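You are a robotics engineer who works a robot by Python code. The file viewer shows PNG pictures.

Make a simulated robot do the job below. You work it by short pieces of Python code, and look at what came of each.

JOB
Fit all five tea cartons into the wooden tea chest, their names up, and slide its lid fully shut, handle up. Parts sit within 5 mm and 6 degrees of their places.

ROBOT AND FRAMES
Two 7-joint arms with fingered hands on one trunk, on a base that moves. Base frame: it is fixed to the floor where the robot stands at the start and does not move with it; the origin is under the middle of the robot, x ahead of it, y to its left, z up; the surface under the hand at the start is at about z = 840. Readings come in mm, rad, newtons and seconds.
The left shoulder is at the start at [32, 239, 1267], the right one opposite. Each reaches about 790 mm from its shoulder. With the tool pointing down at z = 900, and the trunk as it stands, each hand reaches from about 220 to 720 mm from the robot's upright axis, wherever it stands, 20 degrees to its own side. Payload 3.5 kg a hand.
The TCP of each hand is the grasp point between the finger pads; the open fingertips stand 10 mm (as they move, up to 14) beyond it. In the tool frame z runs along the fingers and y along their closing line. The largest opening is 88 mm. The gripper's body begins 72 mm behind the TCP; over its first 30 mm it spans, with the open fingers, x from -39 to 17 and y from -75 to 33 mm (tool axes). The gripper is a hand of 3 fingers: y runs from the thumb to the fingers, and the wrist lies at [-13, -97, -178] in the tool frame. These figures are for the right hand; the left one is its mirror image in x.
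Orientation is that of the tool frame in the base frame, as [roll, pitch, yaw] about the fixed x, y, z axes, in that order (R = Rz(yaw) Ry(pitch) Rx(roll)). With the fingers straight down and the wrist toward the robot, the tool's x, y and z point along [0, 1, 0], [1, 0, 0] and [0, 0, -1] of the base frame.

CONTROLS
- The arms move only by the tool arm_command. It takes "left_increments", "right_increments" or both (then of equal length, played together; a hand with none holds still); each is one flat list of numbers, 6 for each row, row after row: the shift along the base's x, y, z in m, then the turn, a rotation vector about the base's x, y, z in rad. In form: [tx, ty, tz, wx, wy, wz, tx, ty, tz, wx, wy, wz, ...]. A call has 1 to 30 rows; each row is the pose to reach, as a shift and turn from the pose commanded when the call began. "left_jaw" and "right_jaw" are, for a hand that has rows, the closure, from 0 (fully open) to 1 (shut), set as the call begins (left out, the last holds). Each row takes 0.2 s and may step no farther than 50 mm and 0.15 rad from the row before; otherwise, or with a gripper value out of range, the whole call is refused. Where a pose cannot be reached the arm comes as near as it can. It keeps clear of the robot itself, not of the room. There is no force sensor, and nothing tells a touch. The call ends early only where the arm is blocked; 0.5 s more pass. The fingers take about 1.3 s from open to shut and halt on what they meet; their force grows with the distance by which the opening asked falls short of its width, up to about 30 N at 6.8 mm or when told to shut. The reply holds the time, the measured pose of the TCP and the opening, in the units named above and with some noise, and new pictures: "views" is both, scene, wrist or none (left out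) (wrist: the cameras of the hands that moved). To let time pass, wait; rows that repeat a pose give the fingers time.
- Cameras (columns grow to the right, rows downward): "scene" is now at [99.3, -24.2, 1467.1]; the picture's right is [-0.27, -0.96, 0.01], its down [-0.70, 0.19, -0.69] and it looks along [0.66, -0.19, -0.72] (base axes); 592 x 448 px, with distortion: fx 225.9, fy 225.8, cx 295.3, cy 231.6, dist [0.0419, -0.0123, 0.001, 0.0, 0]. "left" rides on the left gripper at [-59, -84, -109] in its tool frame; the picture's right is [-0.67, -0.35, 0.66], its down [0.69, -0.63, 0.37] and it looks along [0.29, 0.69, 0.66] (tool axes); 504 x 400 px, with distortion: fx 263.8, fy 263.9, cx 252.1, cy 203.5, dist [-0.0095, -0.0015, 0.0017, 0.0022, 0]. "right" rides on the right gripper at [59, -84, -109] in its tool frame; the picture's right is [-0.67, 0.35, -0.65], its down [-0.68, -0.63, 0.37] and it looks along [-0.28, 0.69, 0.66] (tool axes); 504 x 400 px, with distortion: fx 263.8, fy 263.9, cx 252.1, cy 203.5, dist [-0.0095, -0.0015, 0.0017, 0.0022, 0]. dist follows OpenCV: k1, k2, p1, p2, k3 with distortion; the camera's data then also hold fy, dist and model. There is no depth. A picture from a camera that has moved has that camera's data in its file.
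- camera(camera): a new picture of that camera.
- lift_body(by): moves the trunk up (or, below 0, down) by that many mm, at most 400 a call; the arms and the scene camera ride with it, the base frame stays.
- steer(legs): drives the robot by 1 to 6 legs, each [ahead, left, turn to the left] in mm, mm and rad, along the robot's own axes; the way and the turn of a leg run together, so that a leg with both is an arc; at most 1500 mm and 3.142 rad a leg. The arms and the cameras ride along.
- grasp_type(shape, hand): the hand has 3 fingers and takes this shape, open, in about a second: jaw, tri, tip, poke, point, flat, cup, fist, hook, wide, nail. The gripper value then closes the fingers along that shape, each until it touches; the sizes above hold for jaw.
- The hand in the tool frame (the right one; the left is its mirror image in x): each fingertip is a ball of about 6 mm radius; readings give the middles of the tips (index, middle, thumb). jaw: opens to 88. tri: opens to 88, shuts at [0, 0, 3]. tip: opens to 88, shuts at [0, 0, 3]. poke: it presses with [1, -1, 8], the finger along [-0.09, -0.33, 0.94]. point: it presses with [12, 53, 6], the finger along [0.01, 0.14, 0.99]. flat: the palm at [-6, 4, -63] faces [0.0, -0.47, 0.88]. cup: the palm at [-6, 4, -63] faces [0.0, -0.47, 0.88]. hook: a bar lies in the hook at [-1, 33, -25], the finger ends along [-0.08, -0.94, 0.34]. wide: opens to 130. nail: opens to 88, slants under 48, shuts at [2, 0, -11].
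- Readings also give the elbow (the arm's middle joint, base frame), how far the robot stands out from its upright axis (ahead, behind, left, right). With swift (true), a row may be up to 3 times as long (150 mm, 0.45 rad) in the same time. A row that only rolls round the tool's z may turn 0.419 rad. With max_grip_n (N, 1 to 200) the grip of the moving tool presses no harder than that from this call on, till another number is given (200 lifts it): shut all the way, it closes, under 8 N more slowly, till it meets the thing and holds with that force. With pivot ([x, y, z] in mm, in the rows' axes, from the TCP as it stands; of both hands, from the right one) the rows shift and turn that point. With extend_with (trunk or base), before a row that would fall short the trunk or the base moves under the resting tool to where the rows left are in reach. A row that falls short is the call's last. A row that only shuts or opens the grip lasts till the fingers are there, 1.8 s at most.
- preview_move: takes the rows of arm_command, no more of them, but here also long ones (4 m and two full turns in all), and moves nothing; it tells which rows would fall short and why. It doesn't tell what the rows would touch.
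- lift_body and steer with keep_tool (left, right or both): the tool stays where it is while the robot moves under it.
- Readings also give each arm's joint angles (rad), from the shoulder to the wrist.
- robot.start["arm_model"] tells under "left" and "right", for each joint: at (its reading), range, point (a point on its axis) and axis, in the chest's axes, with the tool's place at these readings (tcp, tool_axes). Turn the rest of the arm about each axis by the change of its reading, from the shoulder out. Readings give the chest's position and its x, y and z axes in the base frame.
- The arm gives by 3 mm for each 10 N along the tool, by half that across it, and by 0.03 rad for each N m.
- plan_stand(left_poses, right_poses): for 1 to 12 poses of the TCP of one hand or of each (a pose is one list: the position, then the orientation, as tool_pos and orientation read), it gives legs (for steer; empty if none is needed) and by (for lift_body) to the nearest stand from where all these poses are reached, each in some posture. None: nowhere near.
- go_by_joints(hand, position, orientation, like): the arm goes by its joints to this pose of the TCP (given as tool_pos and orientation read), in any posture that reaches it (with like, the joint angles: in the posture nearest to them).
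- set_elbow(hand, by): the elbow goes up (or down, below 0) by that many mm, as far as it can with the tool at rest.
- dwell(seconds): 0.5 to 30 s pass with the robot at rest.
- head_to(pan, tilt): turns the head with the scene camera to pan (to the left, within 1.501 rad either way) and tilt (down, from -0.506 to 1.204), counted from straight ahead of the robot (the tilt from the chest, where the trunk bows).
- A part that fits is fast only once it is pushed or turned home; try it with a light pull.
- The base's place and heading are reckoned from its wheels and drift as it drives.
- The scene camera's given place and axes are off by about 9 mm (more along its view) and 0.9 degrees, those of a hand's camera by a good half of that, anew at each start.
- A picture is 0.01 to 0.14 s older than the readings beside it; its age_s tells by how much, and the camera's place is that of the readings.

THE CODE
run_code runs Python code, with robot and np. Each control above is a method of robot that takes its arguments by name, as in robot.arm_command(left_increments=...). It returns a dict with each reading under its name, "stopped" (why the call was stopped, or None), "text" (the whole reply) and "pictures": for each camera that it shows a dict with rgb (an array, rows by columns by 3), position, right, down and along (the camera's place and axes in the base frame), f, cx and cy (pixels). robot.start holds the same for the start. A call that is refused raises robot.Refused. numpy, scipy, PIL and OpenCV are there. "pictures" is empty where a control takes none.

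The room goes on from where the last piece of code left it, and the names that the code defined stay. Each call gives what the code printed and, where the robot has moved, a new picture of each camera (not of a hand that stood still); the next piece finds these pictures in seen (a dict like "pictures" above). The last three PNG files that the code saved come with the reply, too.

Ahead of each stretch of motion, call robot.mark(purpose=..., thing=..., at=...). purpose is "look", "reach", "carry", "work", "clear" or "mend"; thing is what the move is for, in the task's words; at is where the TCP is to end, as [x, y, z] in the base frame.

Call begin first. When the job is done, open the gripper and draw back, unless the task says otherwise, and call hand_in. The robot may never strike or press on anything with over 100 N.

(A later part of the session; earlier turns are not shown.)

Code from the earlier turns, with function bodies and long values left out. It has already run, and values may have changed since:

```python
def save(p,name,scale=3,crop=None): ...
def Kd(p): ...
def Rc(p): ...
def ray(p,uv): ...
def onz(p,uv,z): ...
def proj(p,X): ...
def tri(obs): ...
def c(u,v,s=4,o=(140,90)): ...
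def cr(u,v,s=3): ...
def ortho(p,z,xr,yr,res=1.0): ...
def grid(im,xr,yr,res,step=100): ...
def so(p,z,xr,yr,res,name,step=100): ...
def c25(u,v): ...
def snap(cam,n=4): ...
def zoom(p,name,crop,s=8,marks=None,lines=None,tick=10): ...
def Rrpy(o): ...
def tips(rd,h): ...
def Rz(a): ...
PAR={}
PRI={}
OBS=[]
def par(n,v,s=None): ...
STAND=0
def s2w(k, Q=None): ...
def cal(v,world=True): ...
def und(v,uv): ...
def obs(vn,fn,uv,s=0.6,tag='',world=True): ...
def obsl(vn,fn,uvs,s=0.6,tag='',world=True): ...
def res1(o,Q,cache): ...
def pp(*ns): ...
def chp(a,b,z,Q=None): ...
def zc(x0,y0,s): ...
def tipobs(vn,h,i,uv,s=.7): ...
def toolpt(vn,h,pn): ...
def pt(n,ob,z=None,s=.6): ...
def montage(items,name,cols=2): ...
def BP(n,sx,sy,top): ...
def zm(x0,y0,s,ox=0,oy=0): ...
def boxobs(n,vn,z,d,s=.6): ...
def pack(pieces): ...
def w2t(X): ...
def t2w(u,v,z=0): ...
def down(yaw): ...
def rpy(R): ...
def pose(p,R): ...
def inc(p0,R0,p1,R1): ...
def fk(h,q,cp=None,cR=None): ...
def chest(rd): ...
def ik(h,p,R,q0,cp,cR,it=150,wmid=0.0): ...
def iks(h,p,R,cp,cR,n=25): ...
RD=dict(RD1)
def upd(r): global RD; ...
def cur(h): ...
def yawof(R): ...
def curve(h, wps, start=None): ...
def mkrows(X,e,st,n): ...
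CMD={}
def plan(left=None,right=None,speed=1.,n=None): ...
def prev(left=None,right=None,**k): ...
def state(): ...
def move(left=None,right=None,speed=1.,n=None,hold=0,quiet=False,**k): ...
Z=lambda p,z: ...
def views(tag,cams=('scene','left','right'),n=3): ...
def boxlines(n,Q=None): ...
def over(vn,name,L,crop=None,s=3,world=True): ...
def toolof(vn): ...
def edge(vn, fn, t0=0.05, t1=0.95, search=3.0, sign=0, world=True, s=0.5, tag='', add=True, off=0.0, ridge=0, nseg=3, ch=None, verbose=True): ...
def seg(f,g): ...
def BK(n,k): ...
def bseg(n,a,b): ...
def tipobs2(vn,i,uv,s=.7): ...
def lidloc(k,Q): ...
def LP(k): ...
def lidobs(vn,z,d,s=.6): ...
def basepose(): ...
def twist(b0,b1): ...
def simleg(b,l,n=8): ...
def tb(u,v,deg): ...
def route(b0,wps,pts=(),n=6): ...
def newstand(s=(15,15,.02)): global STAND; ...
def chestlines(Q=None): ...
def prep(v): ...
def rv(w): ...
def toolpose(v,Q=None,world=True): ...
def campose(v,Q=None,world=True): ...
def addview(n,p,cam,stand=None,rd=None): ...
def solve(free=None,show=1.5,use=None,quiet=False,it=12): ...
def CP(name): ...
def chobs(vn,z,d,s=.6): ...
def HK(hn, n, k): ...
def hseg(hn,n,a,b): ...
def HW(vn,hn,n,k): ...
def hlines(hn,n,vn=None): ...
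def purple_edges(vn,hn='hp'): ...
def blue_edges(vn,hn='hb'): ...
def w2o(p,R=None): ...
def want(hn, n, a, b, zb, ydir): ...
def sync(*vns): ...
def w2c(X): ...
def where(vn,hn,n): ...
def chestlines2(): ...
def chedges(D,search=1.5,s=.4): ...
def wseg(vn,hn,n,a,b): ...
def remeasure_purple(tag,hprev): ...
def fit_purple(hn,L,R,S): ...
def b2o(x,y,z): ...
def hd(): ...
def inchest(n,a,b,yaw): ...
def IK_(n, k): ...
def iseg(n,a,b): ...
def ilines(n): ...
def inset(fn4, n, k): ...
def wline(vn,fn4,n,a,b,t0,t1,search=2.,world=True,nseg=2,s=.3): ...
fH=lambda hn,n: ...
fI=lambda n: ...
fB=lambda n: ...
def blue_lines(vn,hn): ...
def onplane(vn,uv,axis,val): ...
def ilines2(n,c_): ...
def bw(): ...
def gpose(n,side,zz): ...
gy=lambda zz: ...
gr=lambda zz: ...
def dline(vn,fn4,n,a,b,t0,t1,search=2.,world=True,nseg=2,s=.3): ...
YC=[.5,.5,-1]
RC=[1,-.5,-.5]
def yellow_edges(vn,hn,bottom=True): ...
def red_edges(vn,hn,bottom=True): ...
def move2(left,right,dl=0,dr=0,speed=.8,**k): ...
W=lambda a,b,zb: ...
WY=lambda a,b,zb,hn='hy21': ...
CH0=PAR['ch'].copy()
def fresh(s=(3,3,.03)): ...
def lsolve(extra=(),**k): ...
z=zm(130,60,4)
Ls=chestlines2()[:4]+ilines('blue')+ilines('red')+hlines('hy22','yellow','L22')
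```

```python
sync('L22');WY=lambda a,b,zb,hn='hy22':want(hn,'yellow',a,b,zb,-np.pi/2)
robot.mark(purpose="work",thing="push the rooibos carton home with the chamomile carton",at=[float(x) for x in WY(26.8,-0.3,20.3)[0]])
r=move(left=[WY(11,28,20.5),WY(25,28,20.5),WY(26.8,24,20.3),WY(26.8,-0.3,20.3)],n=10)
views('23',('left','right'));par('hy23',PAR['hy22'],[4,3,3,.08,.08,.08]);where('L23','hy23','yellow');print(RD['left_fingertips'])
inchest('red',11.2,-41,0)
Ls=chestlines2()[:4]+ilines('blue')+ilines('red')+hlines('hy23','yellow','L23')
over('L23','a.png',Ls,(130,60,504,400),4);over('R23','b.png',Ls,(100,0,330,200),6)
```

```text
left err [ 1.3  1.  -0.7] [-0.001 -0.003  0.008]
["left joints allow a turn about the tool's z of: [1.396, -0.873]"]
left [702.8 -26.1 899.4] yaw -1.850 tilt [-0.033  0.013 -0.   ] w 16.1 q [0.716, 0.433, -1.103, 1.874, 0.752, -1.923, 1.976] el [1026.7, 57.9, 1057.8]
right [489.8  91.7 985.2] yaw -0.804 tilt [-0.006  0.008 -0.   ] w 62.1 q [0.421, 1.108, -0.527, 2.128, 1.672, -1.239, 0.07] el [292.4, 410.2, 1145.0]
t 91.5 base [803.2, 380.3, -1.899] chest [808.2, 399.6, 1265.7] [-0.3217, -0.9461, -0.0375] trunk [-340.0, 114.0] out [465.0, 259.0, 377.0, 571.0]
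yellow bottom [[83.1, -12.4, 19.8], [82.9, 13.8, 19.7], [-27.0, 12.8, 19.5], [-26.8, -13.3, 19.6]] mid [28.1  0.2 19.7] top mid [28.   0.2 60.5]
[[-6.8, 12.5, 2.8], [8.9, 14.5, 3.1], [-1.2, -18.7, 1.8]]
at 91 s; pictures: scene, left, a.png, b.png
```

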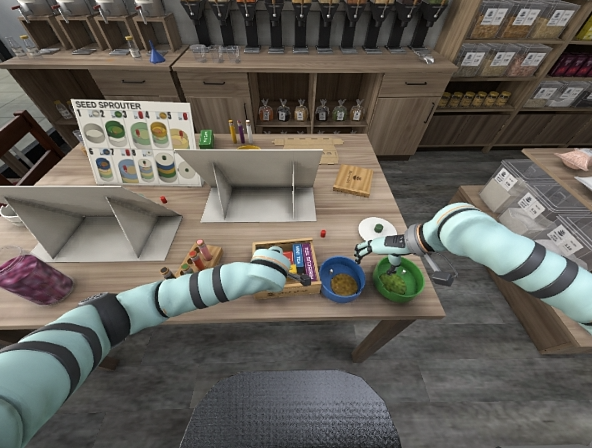

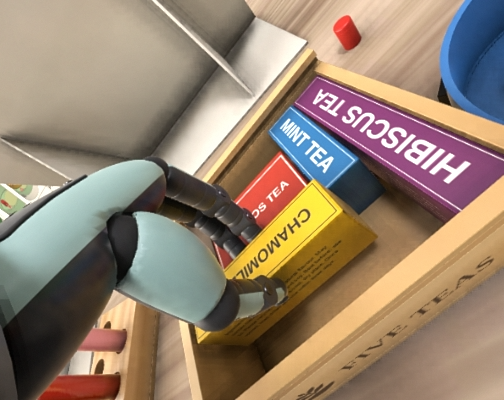

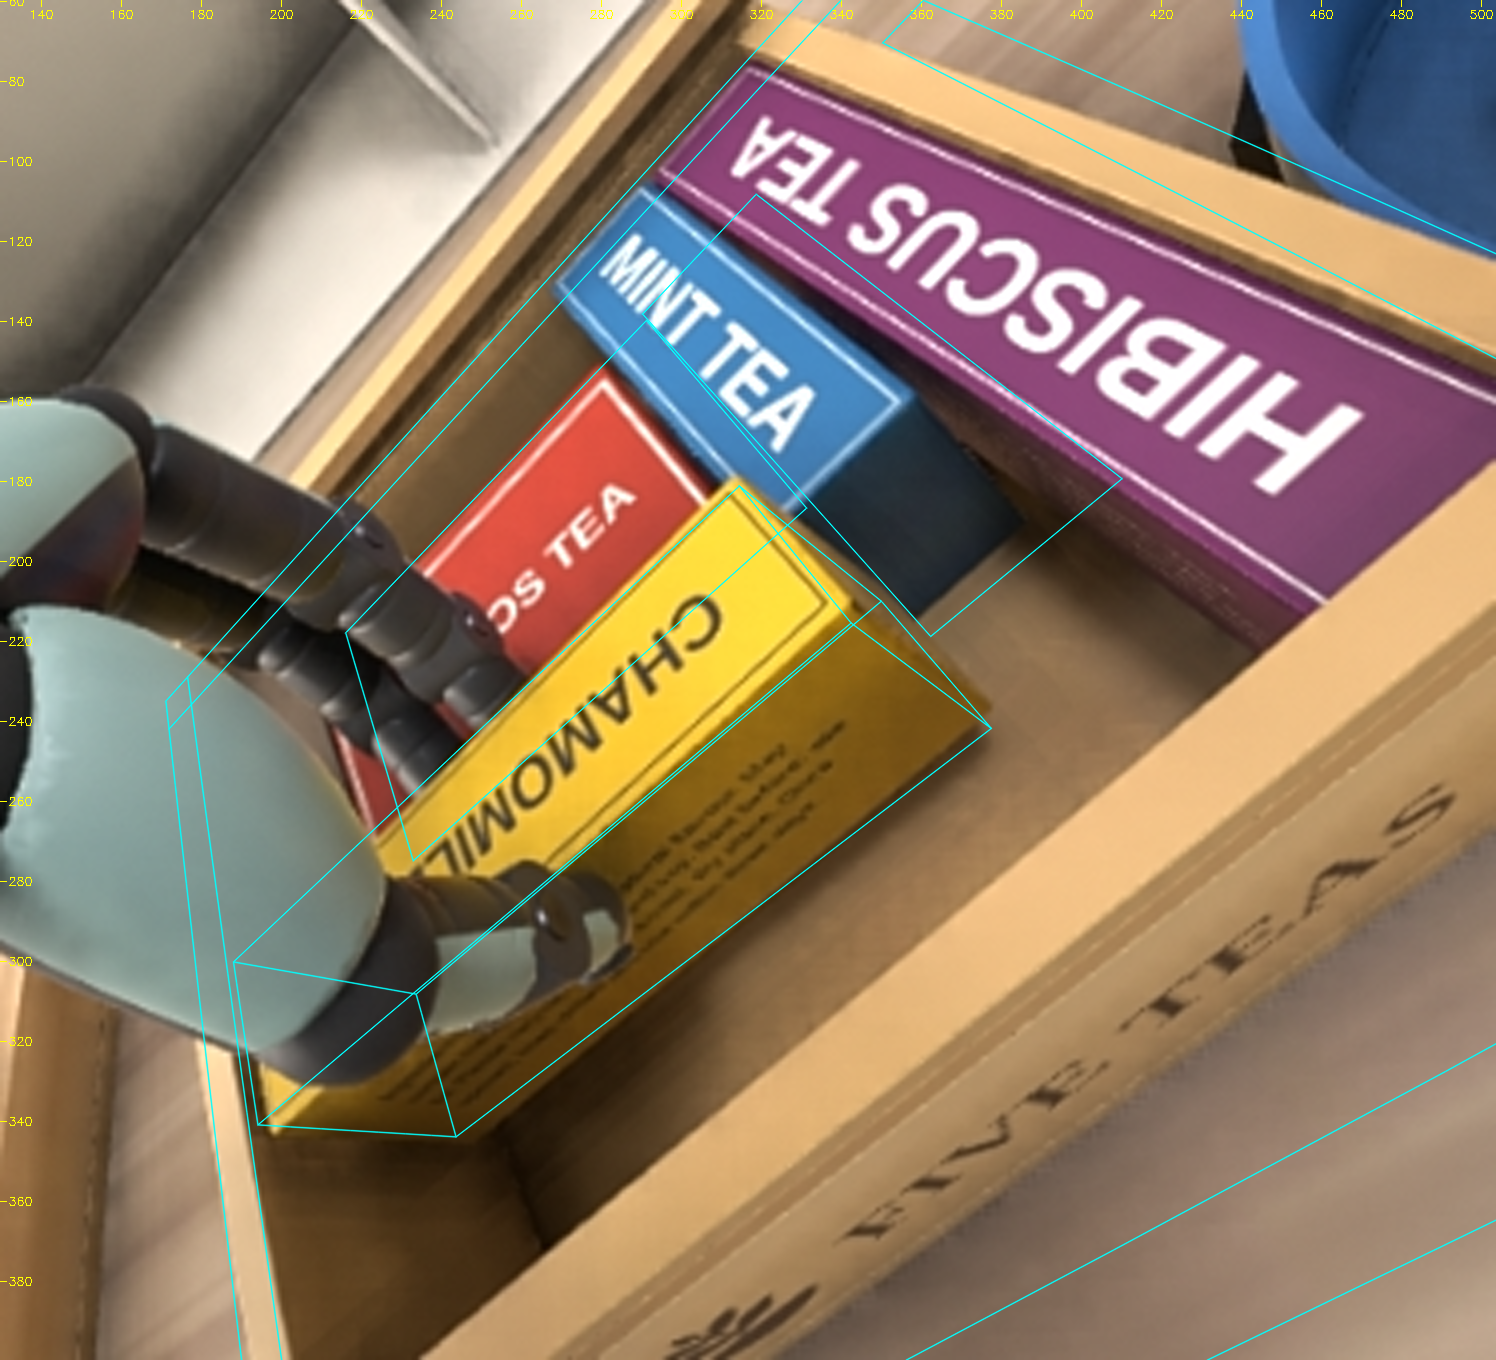

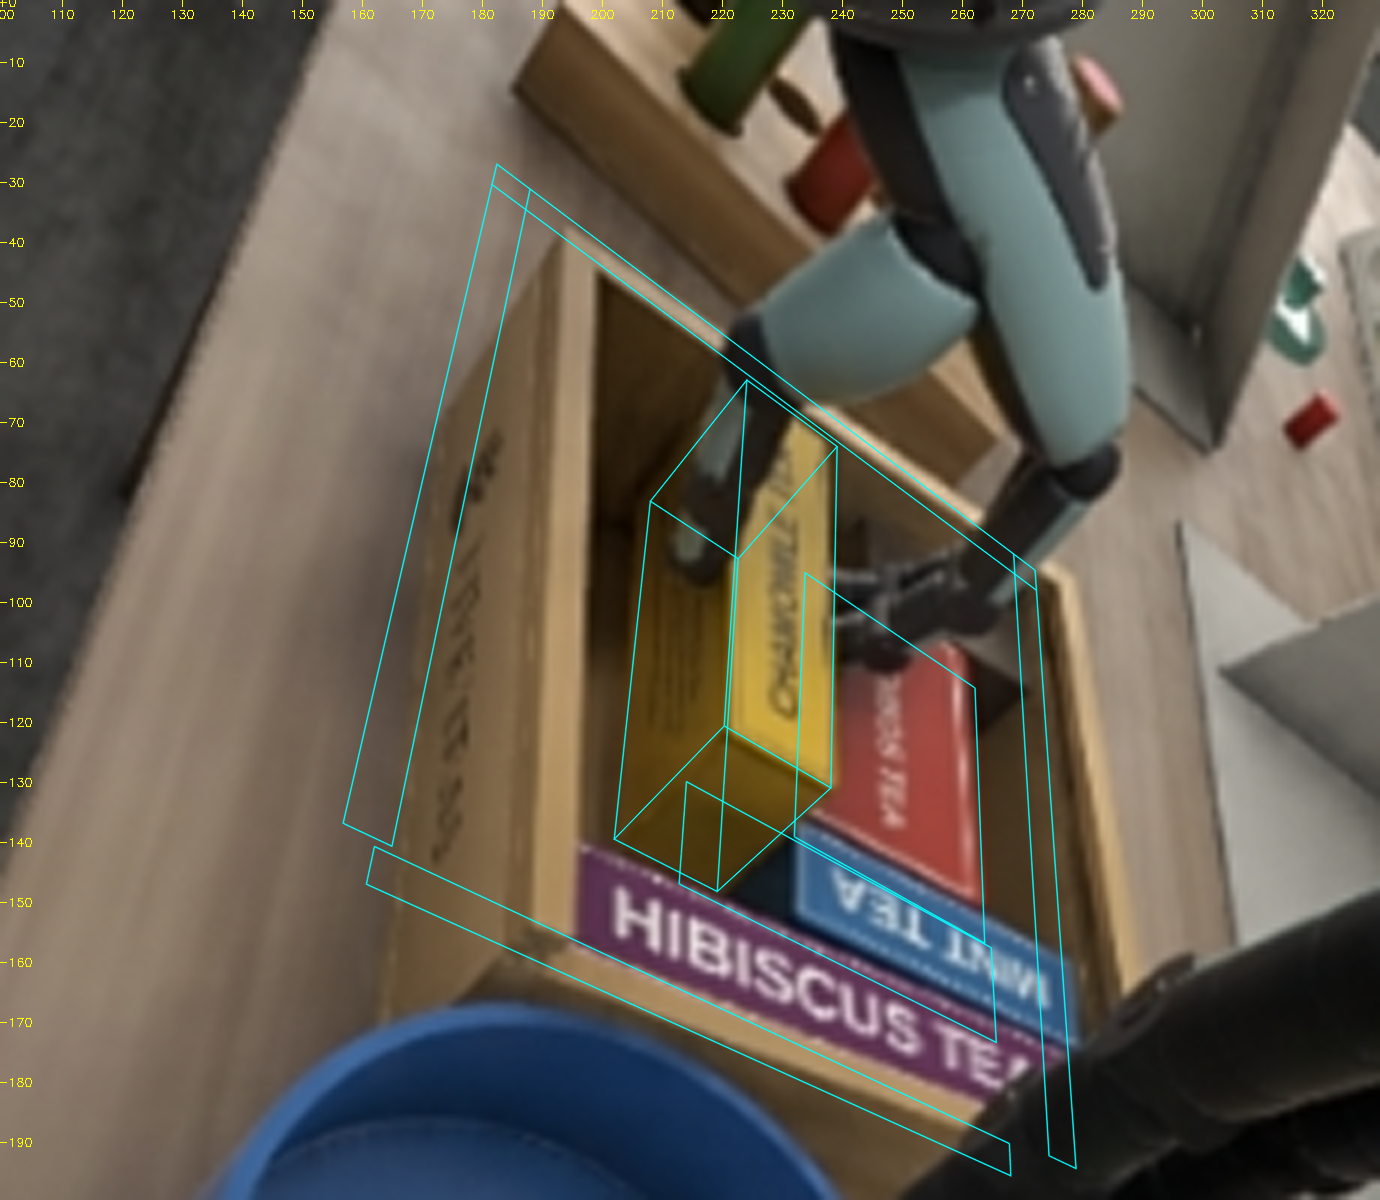

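```python
CH1=PAR['ch'].copy();fresh((30,30,.3))
z=zm(130,60,4);z2=zm(100,0,6)
obsl('L23',CP(('pNLt','pFLt')),[z(1496,462),z(425,1357)],1.5,'x');obsl('L23',CP(('lNL','lNR')),[z(770,5),z(1496,277)],1.5,'x');obsl('L23',CP(('FLti','FRti')),[z(232,1055),z(290,1355)],1.5,'x')
chobs('R23',z2,dict(NLt=(532,925),FLt=(565,228),FRt=(1066,576)),1.)
lsolve(quiet=True);OBS.clear()
chedges({'L23':[('NLt','FLt',.25,.7),('pNLt','pFLt',.15,.7),('NRt','FRt',.05,.55),('pNRt','pFRt',.05,.55),('lNL','lNR',.25,.95),('lNLi','lNRi',.3,.95),('FLti','FRti',.25,.45),('FLt','FRt',.25,.45)],
 'R23':[('NLt','FLt',.05,.9),('pNLt','pFLt',.15,.9),('FLt','FRt',.05,.2),('FLti','FRti',.07,.2),('FLt','FRt',.5,.7),('NRt','FRt',.25,.9),('pNRt','pFRt',.25,.9),('lNL','lNR',.05,.6)]},2.5)
par('hy23',PAR['hy22'],[4,3,3,.08,.08,.08])
for k,q in {'-+t':(738,476),'--t':(853,604),'--b':(994,710),'+-t':(274,1135)}.items(): obs('L23',HK('hy23','yellow',k),z(*q),1.,'hy'+k,'tool')
inchest('blue',-42,-29,-.1);inchest('red',13,-18,0);inchest('purple',-70.5,0,0)
for n in('blue','red'): PRI[n+'C'][1][:]=[10,10,.3]
for k,q in {'--':(645,190),'+-':(559,290),'-+':(901,401)}.items(): obs('L23',inset(fI('blue'),'blue',k),z(*q),.6,'blue'+k)
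obs('L23',IK_('blue','-+b'),z(1022,521),1,'blueb')
obs('L23',inset(fI('red'),'red','--'),z(603,378),.6,'red--');obsl('L23',seg(inset(fI('red'),'red','--'),inset(fI('red'),'red','+-')),[z(425,577)],.6,'redl');obsl('L23',seg(inset(fI('red'),'red','--'),inset(fI('red'),'red','-+')),[z(705,497)],.6,'redl')
obsl('L23',seg(inset(fI('red'),'red','+-'),inset(fI('red'),'red','++')),[z(337,738),z(375,828)],.6,'redl')
for k,q in {'--':(752,69),'+-':(661,172)}.items(): obs('L23',inset(fI('purple'),'purple',k),z(*q),.6,'pur'+k)
obsl('L23',seg(inset(fI('purple'),'purple','+-'),inset(fI('purple'),'purple','++')),[z(1322,600)],.6,'purl')
FR=['hy23','blueC','redC','purpleC'];lsolve(FR,quiet=True);yellow_edges('L23','hy23',False);lsolve(FR)
pp('ch',*FR);print(PAR['ch']-CH0,w2t(np.r_[PAR['ch'][:2],0])-w2t(np.r_[CH0[:2],0]),np.degrees(PAR['ch'][2]-CH0[2]));where('L23','hy23','yellow')
for n in('blue','red','purple'): print(n,w2c(ilines(n)[0][:4])[:,:2].round(1).tolist())
Ls=chestlines2()[:4]+ilines('blue')+ilines('red')+ilines('purple')+hlines('hy23','yellow','L23')
over('L23','a.png',Ls,(130,40,504,400),4);over('S23','b.png',Ls,(235,215,375,320),10)
```

```text
cost 4.3 prior 2.7 n 12 it 3
   L23 NLtFLt [0.4, 0.2] [28, 22]
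   L23 pNLtpFLt [0.8, 0.5] [53, 54]
   L23 NRtFRt [0.9, 0.8] [31, 27]
   L23 pNRtpFRt [0.6, 0.5] [70, 66]
   L23 lNLlNR [1.4, 0.7] [51, 22]
   L23 lNLilNRi [1.6, 1.2] [63, 60]
   L23 FLtiFRti [0.5, 0.5] [72, 30]
   L23 FLtFRt [0.7, 0.5] [38, 32]
   R23 NLtFLt [-0.3, -0.2] [30, 31]
   R23 pNLtpFLt [-0.2, -0.0] [53, 63]
   R23 FLtFRt [] []
   R23 FLtiFRti [-0.2, -0.2] [66, 63]
   R23 FLtFRt [-0.3, -0.3] [73, 70]
   R23 NRtFRt [] []
   R23 pNRtpFRt [0.1, 0.1] [49, 55]
   R23 lNLlNR [0.4, 0.3] [40, 42]
cost 25.6 prior 3.4 n 55 it 3
   L23 yellowW-+++ [1.2, 1.2] [62, 59]
   L23 yellowW--+- [1.2, 1.1] [72, 71]
   L23 yellowW-+-- [-0.2, -0.2] [75, 77]
   L23 y+t [1.2, 1.0, 0.6] [30, 31, 39]
   L23 yFv [-0.7, -0.5] [4, 5]
  res L23 blue+- [ 0.  -1.7]
  res L23 blueb [2.4 0.6]
  res L23 redl [ 1.8 -0.1]
cost 30.7 prior 3.3 n 66 it 2
ch [686.965 -17.742  -0.249] +- [0.563 0.558 0.003]
hy23 [ 1.8   -2.336 -2.86   0.035 -0.025 -0.001] +- [0.131 0.318 0.453 0.008 0.008 0.006]
blueC [-42.172 -28.108  -0.039] +- [0.251 0.343 0.006]
redC [ 14.375 -17.206  -0.028] +- [0.262 0.549 0.012]
purpleC [-71.036   0.39   -0.005] +- [0.212 0.621 0.004]
[ -4.9 -26.4   0.1] [ 4.3 26.5  0. ] 5.381609066962362
yellow bottom [[78.1, 7.9, 19.2], [79.3, 34.0, 19.3], [-30.5, 38.9, 20.8], [-31.6, 12.8, 20.7]] mid [23.8 23.4 20. ] top mid [24.4 23.2 60.8]
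blue [[-27.4, 12.6], [-30.6, -69.8], [-56.9, -68.8], [-53.7, 13.6]]
red [[56.4, 8.5], [54.9, -45.3], [-27.6, -42.9], [-26.1, 10.9]]
purple [[-57.7, 69.2], [-58.3, -68.6], [-84.4, -68.5], [-83.8, 69.4]]
Traceback (most recent call last):
  File "code52", line 23, in <module>
    over('L23','a.png',Ls,(130,40,504,400),4);over('S23','b.png',Ls,(235,215,375,320),10)
                                              ~~~~^^^^^^^^^^^^^^^^^^^^^^^^^^^^^^^^^^^^^^^
  File "code13", line 17, in over
    p=cal(vn,world);H,W=p['rgb'].shape[:2];ls=[]
  File "code7", line 25, in cal
    if isinstance(v,str): v=V[v]
                            ~^^^
KeyError: 'S23'
at 91 s; pictures: a.png
```

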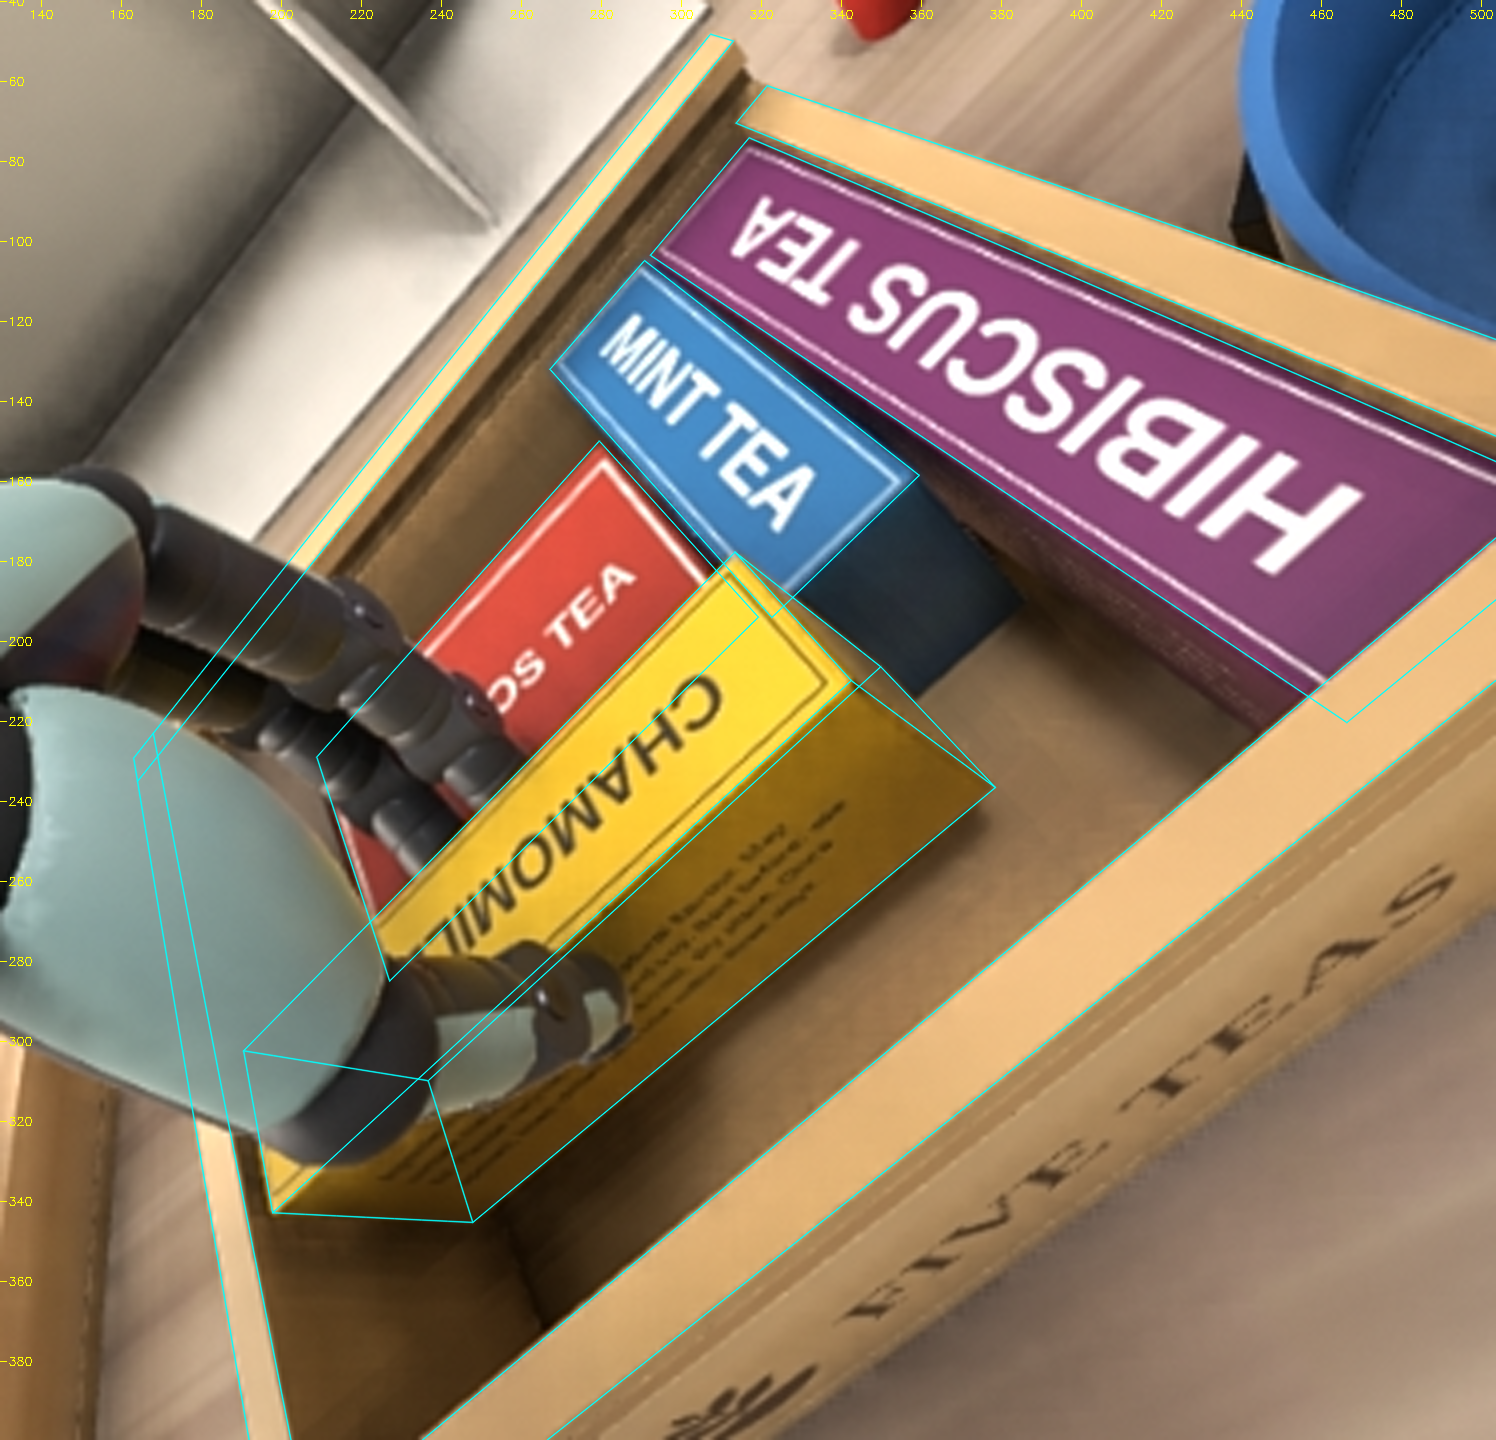

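```python
import io,contextlib
def quietly(f,*a,**k):
    b=io.StringIO()
    with contextlib.redirect_stdout(b): x=f(*a,**k)
    return x
def fitY(tag,hprev):
    views(tag,('left','right'));L,R,hn='L'+tag,'R'+tag,'hy'+tag;par(hn,PAR[hprev],[4,3,3,.08,.08,.08]);c0=PAR['ch'].copy()
    for n in('blue','red','purple'): par(n+'C',PAR[n+'C'],[4,8,.08])
    FR=[hn,'blueC','redC','purpleC']
    for it,sr in enumerate((4.5,2.)):
        par('ch',PAR['ch'],(3,3,.03));OBS.clear()
        def go():
            chedges({L:[('NLt','FLt',.25,.7),('pNLt','pFLt',.2,.7),('NRt','FRt',.05,.55),('pNRt','pFRt',.05,.55),('lNL','lNR',.3,.95),('lNLi','lNRi',.35,.95),('FLti','FRti',.25,.42),('FLt','FRt',.25,.42)]},sr if it else 3)
            chedges({R:[('NLt','FLt',.05,.9),('pNLt','pFLt',.15,.9),('FLti','FRti',.07,.2),('pNRt','pFRt',.25,.9),('lNL','lNR',.05,.6)]},2)
            for a,b,t0,t1 in[('-+','++',.03,.3),('--','+-',.03,.33),('-+','--',.15,.85)]: dline(L,fH(hn,'yellow'),'yellow',a,b,t0,t1,sr,world='tool')
            T=dict(world='tool',s=.4,ch=YC)
            edge(L,hseg(hn,'yellow','-+t','++t'),.03,.6,sr,tag='y+t',**T);edge(L,hseg(hn,'yellow','--b','+-b'),.03,.5,sr,tag='y-b',**T);edge(L,hseg(hn,'yellow','+-t','+-b'),.05,.4,sr,tag='yFv',nseg=1,**T)
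            if it:
                for a,b,t0,t1 in[('-+','--',.1,.9),('+-','--',.15,.85),('++','+-',.45,.95),('++','-+',.5,.9)]: wline(L,fI('blue'),'blue',a,b,t0,t1,3,nseg=2)
                wline(L,fI('red'),'red','--','+-',.05,.4,3);wline(L,fI('red'),'red','--','-+',.1,.5,3);wline(L,fI('purple'),'purple','++','+-',.15,.55,2)
        quietly(go);lsolve(FR,quiet=not it)
    print('chest moved',PAR['ch']-c0,'%.3f'%(PAR['ch'][2]-c0[2]));where(L,hn,'yellow')
    for n in('blue','red','purple'): print(n,w2c(ilines(n)[0][:4])[:,:2].round(1).tolist())
    over(L,'a.png',chestlines2()[:4]+ilines('blue')+ilines('red')+hlines(hn,'yellow',L),(130,40,504,400),4);sync(L)
    return lambda a,b,zb:want(hn,'yellow',a,b,zb,-np.pi/2)
sync('L23');WY=lambda a,b,zb,hn='hy23':want(hn,'yellow',a,b,zb,-np.pi/2)
robot.mark(purpose="mend",thing="free the chamomile carton from the mint carton's corner",at=[float(x) for x in WY(28.3,28.5,20.5)[0]])
r=move(left=[WY(23.8,29,20.5),WY(28.3,28.5,20.5)],n=5,quiet=True)
WY=fitY('24','hy23')
```

```text
left err [-0.9 -0.3 -1. ] [0.001 0.004 0.   ]
["left joints allow a turn about the tool's z of: [1.396, -0.873]"]
cost 23.2 prior 1.5 n 39 it 3
cost 12.7 prior 1.9 n 53 it 2
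chest moved [-0.4 -0.2 -0. ] -0.000
yellow bottom [[82.4, 18.0, 19.6], [81.1, 44.2, 19.3], [-28.6, 38.8, 19.6], [-27.3, 12.6, 20.0]] mid [26.9 28.4 19.6] top mid [27.  28.9 60.5]
blue [[-25.8, 12.2], [-30.6, -70.2], [-56.9, -68.7], [-52.1, 13.7]]
red [[57.1, 8.0], [54.8, -45.8], [-27.7, -42.3], [-25.4, 11.5]]
purple [[-57.8, 69.2], [-58.4, -68.6], [-84.5, -68.5], [-83.9, 69.4]]
at 93 s; pictures: scene, left, a.png
```

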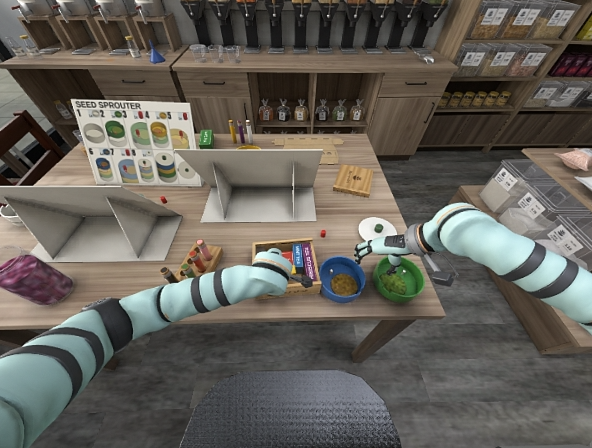

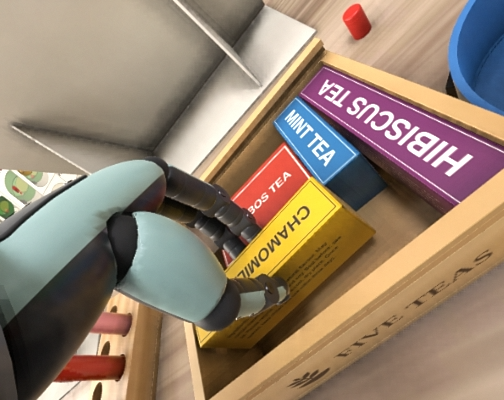

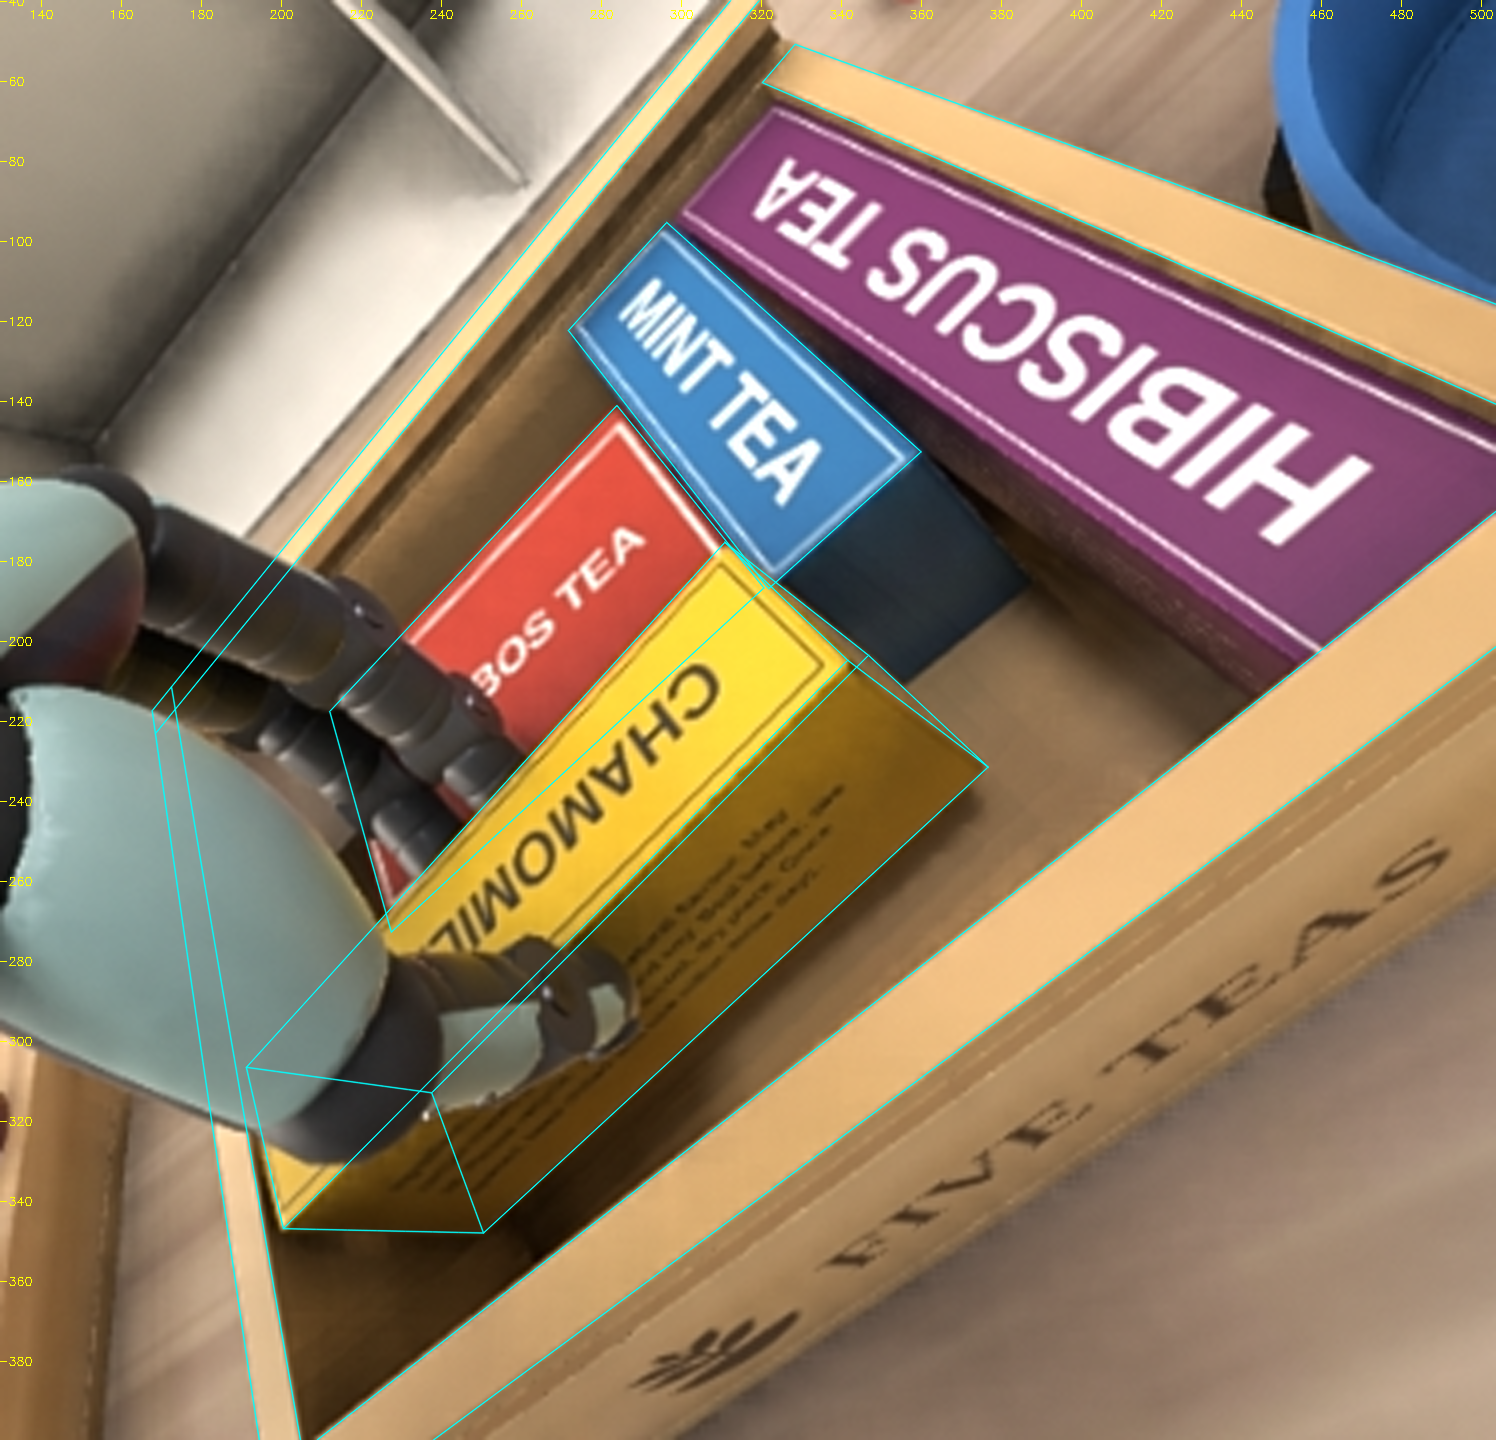

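```python
def cvec(a,b,z=0):
    A,t=s2w(STAND);return A.T@Rz(PAR['ch'][2])@np.array([a,b,z],float)
p,R=CMD['left']
robot.mark(purpose="mend",thing="slide the mint carton back against the hibiscus carton",at=[float(x) for x in p+cvec(-9,-1)])
r=move(left=[(p+cvec(-1,-1),R),(p+cvec(-9,-1),R)],n=5,quiet=True)
PAR['blueC'][:]=[-43.8,-28.7,-.02]
WY=fitY('25','hy24')
```

```text
left err [ 1.  -1.1  1.2] [-0.003 -0.002 -0.   ]
["left joints allow a turn about the tool's z of: [1.396, -0.873]"]
cost 3.1 prior 2.6 n 33 it 2
cost 7.5 prior 3.7 n 53 it 2
chest moved [ 0.8 -0.9 -0. ] -0.000
yellow bottom [[75.4, 16.2, 23.1], [74.6, 42.4, 22.6], [-35.2, 38.7, 19.0], [-34.3, 12.5, 19.6]] mid [20.1 27.4 21.1] top mid [18.8 28.2 61.9]
blue [[-30.9, 12.3], [-30.7, -70.2], [-57.1, -70.3], [-57.2, 12.2]]
red [[57.5, 7.6], [54.9, -46.1], [-27.5, -42.2], [-25.0, 11.5]]
purple [[-57.9, 69.3], [-58.2, -68.6], [-84.3, -68.5], [-83.9, 69.3]]
at 94 s; pictures: scene, left, a.png
```

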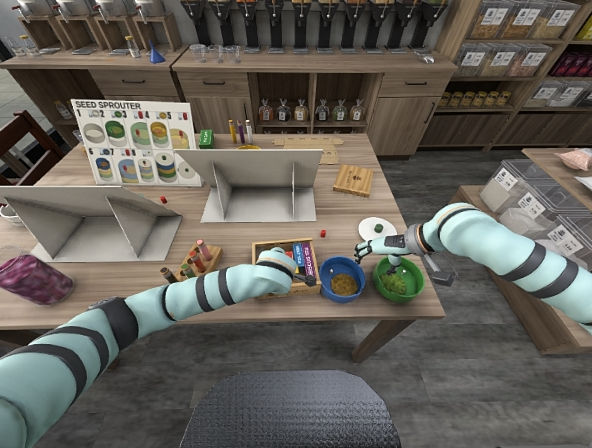

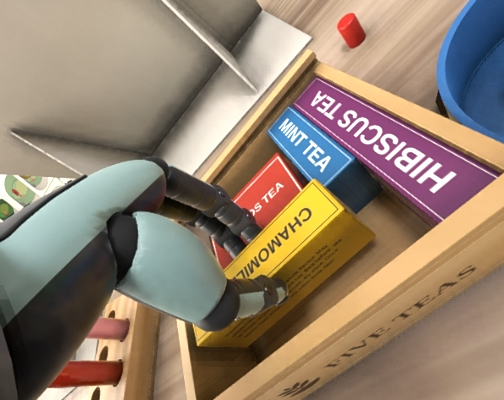

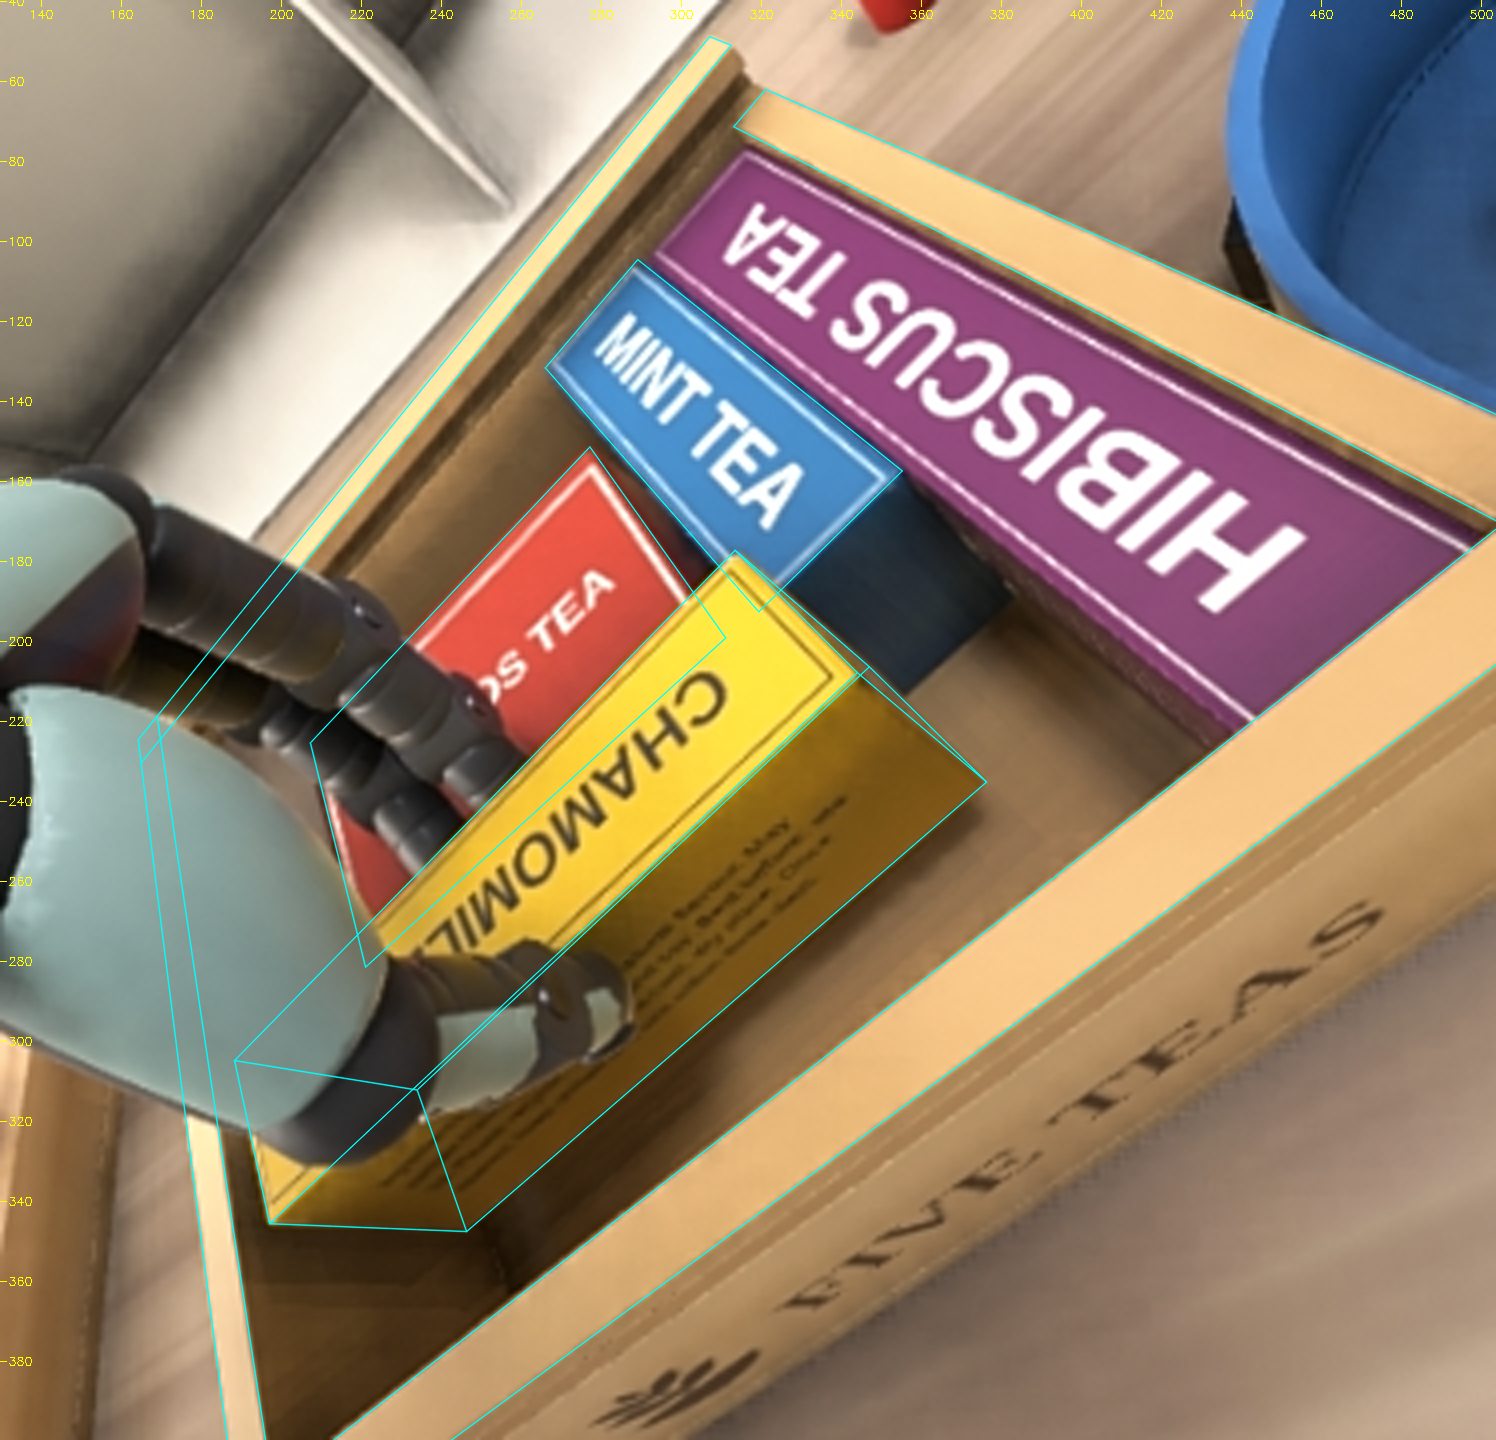

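```python
p,R=CMD['left']
robot.mark(purpose="mend",thing="line the chamomile carton up with its slot",at=[float(x) for x in p+cvec(7,7)])
a=[]
for d in [(0,3.5),(0,7),(0,7.5),(0,7.5),(3.5,7.5),(7,7),(7,7)]: a+=[float(x) for x in cvec(*d)/1000]+[0.,0.,0.]
r=upd(robot.arm_command(left_increments=a))
WY=fitY('26','hy24')
```

```text
cost 25.7 prior 2.9 n 37 it 3
cost 11.0 prior 2.1 n 52 it 2
chest moved [-0.4  0.4 -0. ] -0.002
yellow bottom [[81.2, 23.3, 23.3], [80.5, 49.4, 22.7], [-29.3, 46.3, 19.7], [-28.6, 20.1, 20.3]] mid [25.9 34.8 21.5] top mid [24.8 35.6 62.3]
blue [[-31.0, 12.4], [-30.8, -70.1], [-57.2, -70.1], [-57.3, 12.4]]
red [[57.3, 7.9], [54.7, -45.9], [-27.7, -42.0], [-25.2, 11.8]]
purple [[-57.9, 69.3], [-58.3, -68.6], [-84.4, -68.5], [-84.0, 69.4]]
at 96 s; pictures: scene, left, a.png
```

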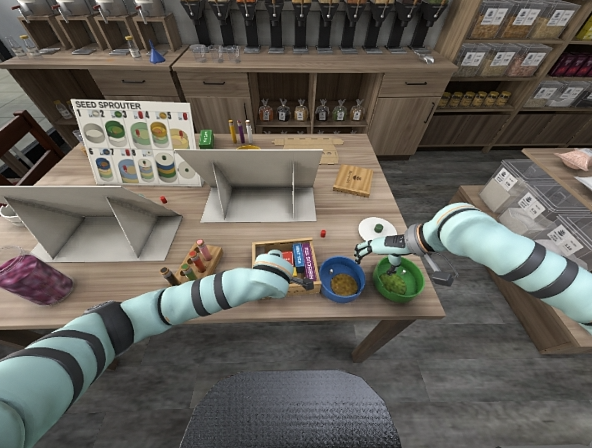

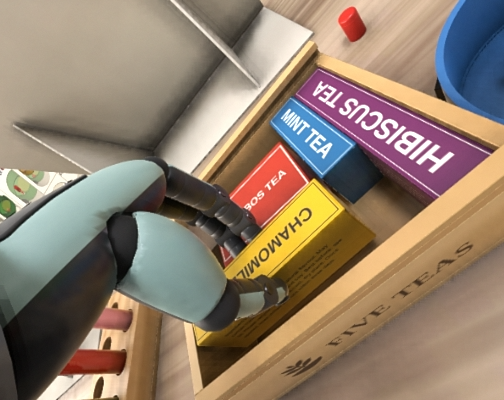

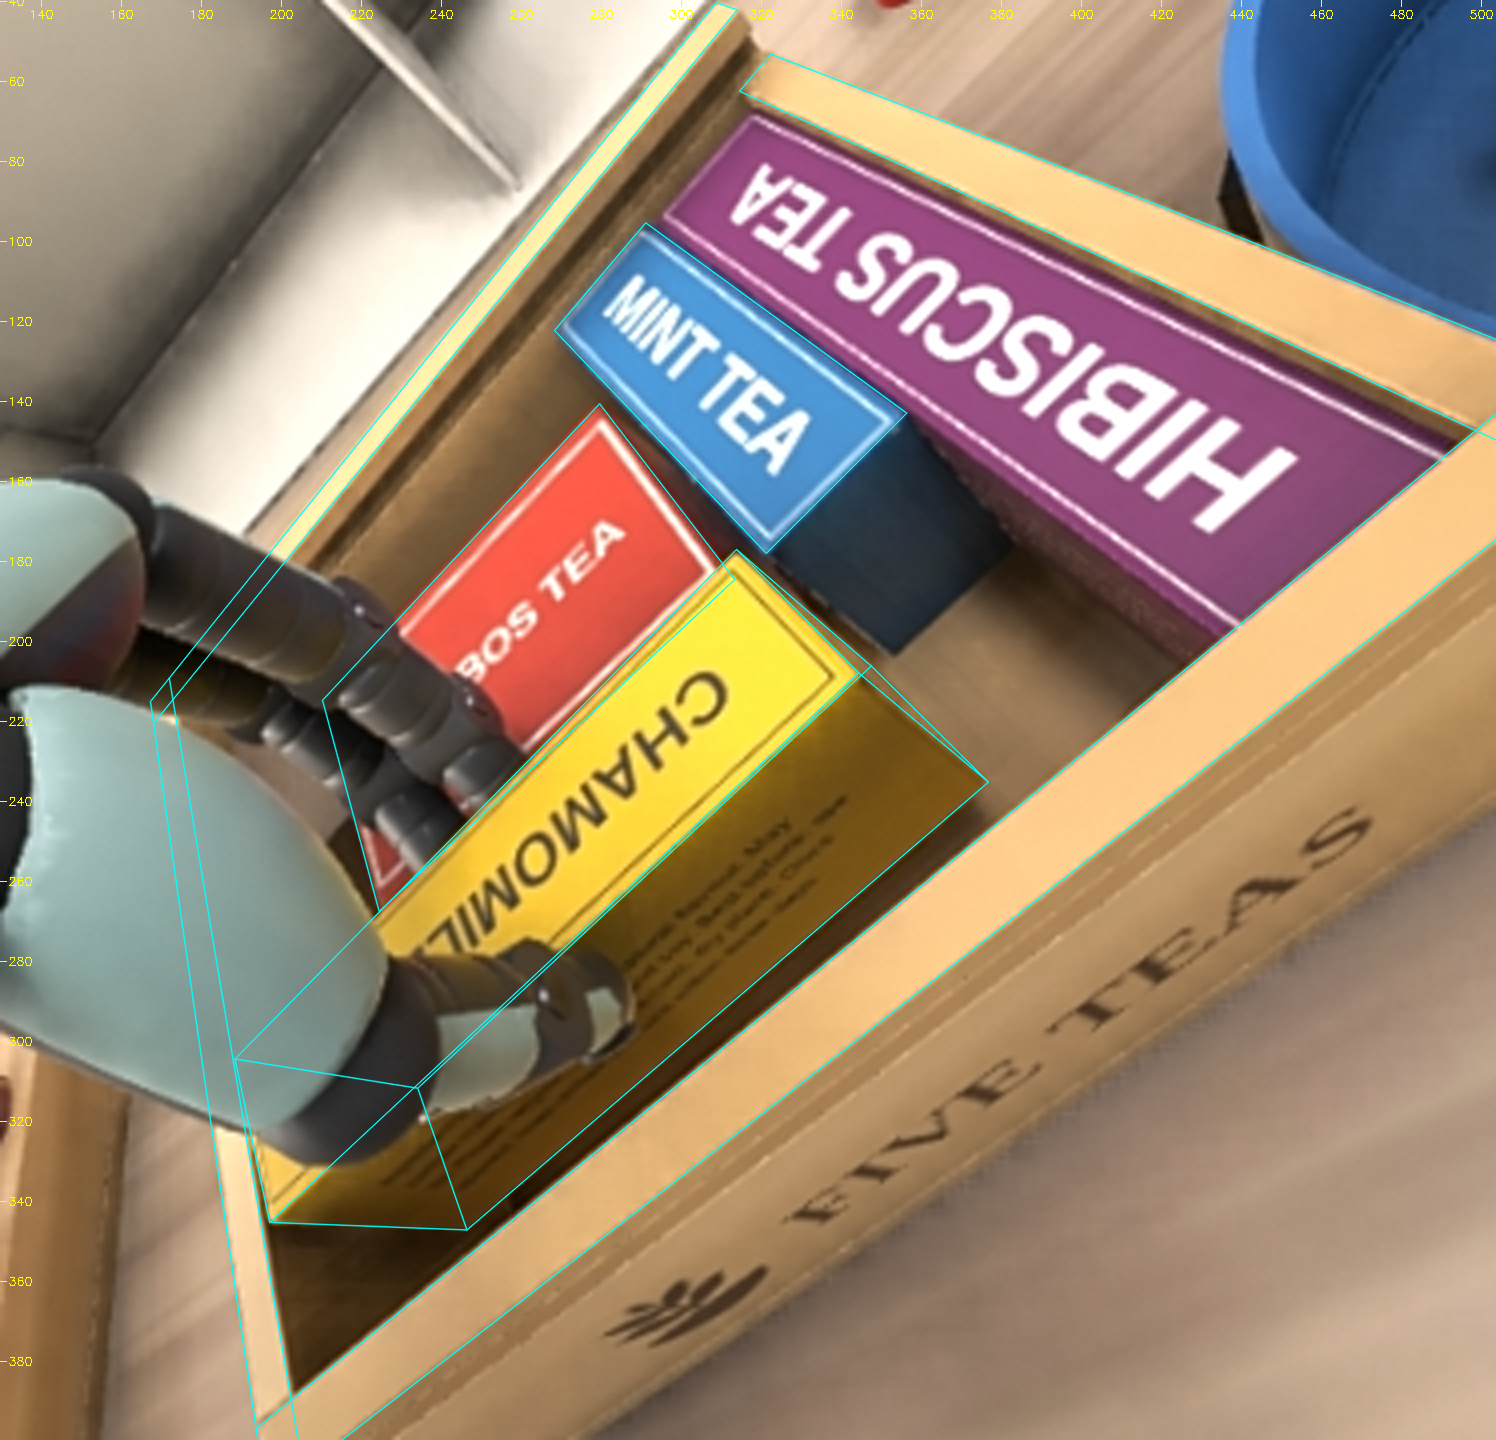

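```python
robot.mark(purpose="work",thing="push the rooibos carton home with the chamomile carton",at=[float(x) for x in WY(26.8,17,20.5)[0]])
r=move(left=[WY(27.3,30,20.5),WY(27.0,17,20.5)],n=5,quiet=True)
PAR['redC'][:]=[14,-22.5,-.01]
WY=fitY('27','hy26')
```

```text
left err [ 0.4 -1.7 -1.9] [ 0.001 -0.001  0.001]
["left joints allow a turn about the tool's z of: [5.411, -1.047]"]
cost 6.5 prior 3.7 n 39 it 2
cost 10.4 prior 4.3 n 53 it 2
chest moved [-0.2 -0.2  0. ] 0.002
yellow bottom [[80.0, 0.5, 15.1], [80.8, 26.7, 15.2], [-28.9, 30.1, 19.7], [-29.7, 3.9, 19.6]] mid [25.6 15.3 17.4] top mid [27.2 15.1 58.2]
blue [[-30.9, 12.3], [-30.7, -70.2], [-57.1, -70.2], [-57.3, 12.3]]
red [[56.1, 2.5], [56.2, -51.3], [-26.4, -51.4], [-26.4, 2.4]]
purple [[-57.8, 69.3], [-58.4, -68.6], [-84.5, -68.5], [-83.9, 69.4]]
at 97 s; pictures: scene, left, a.png
```

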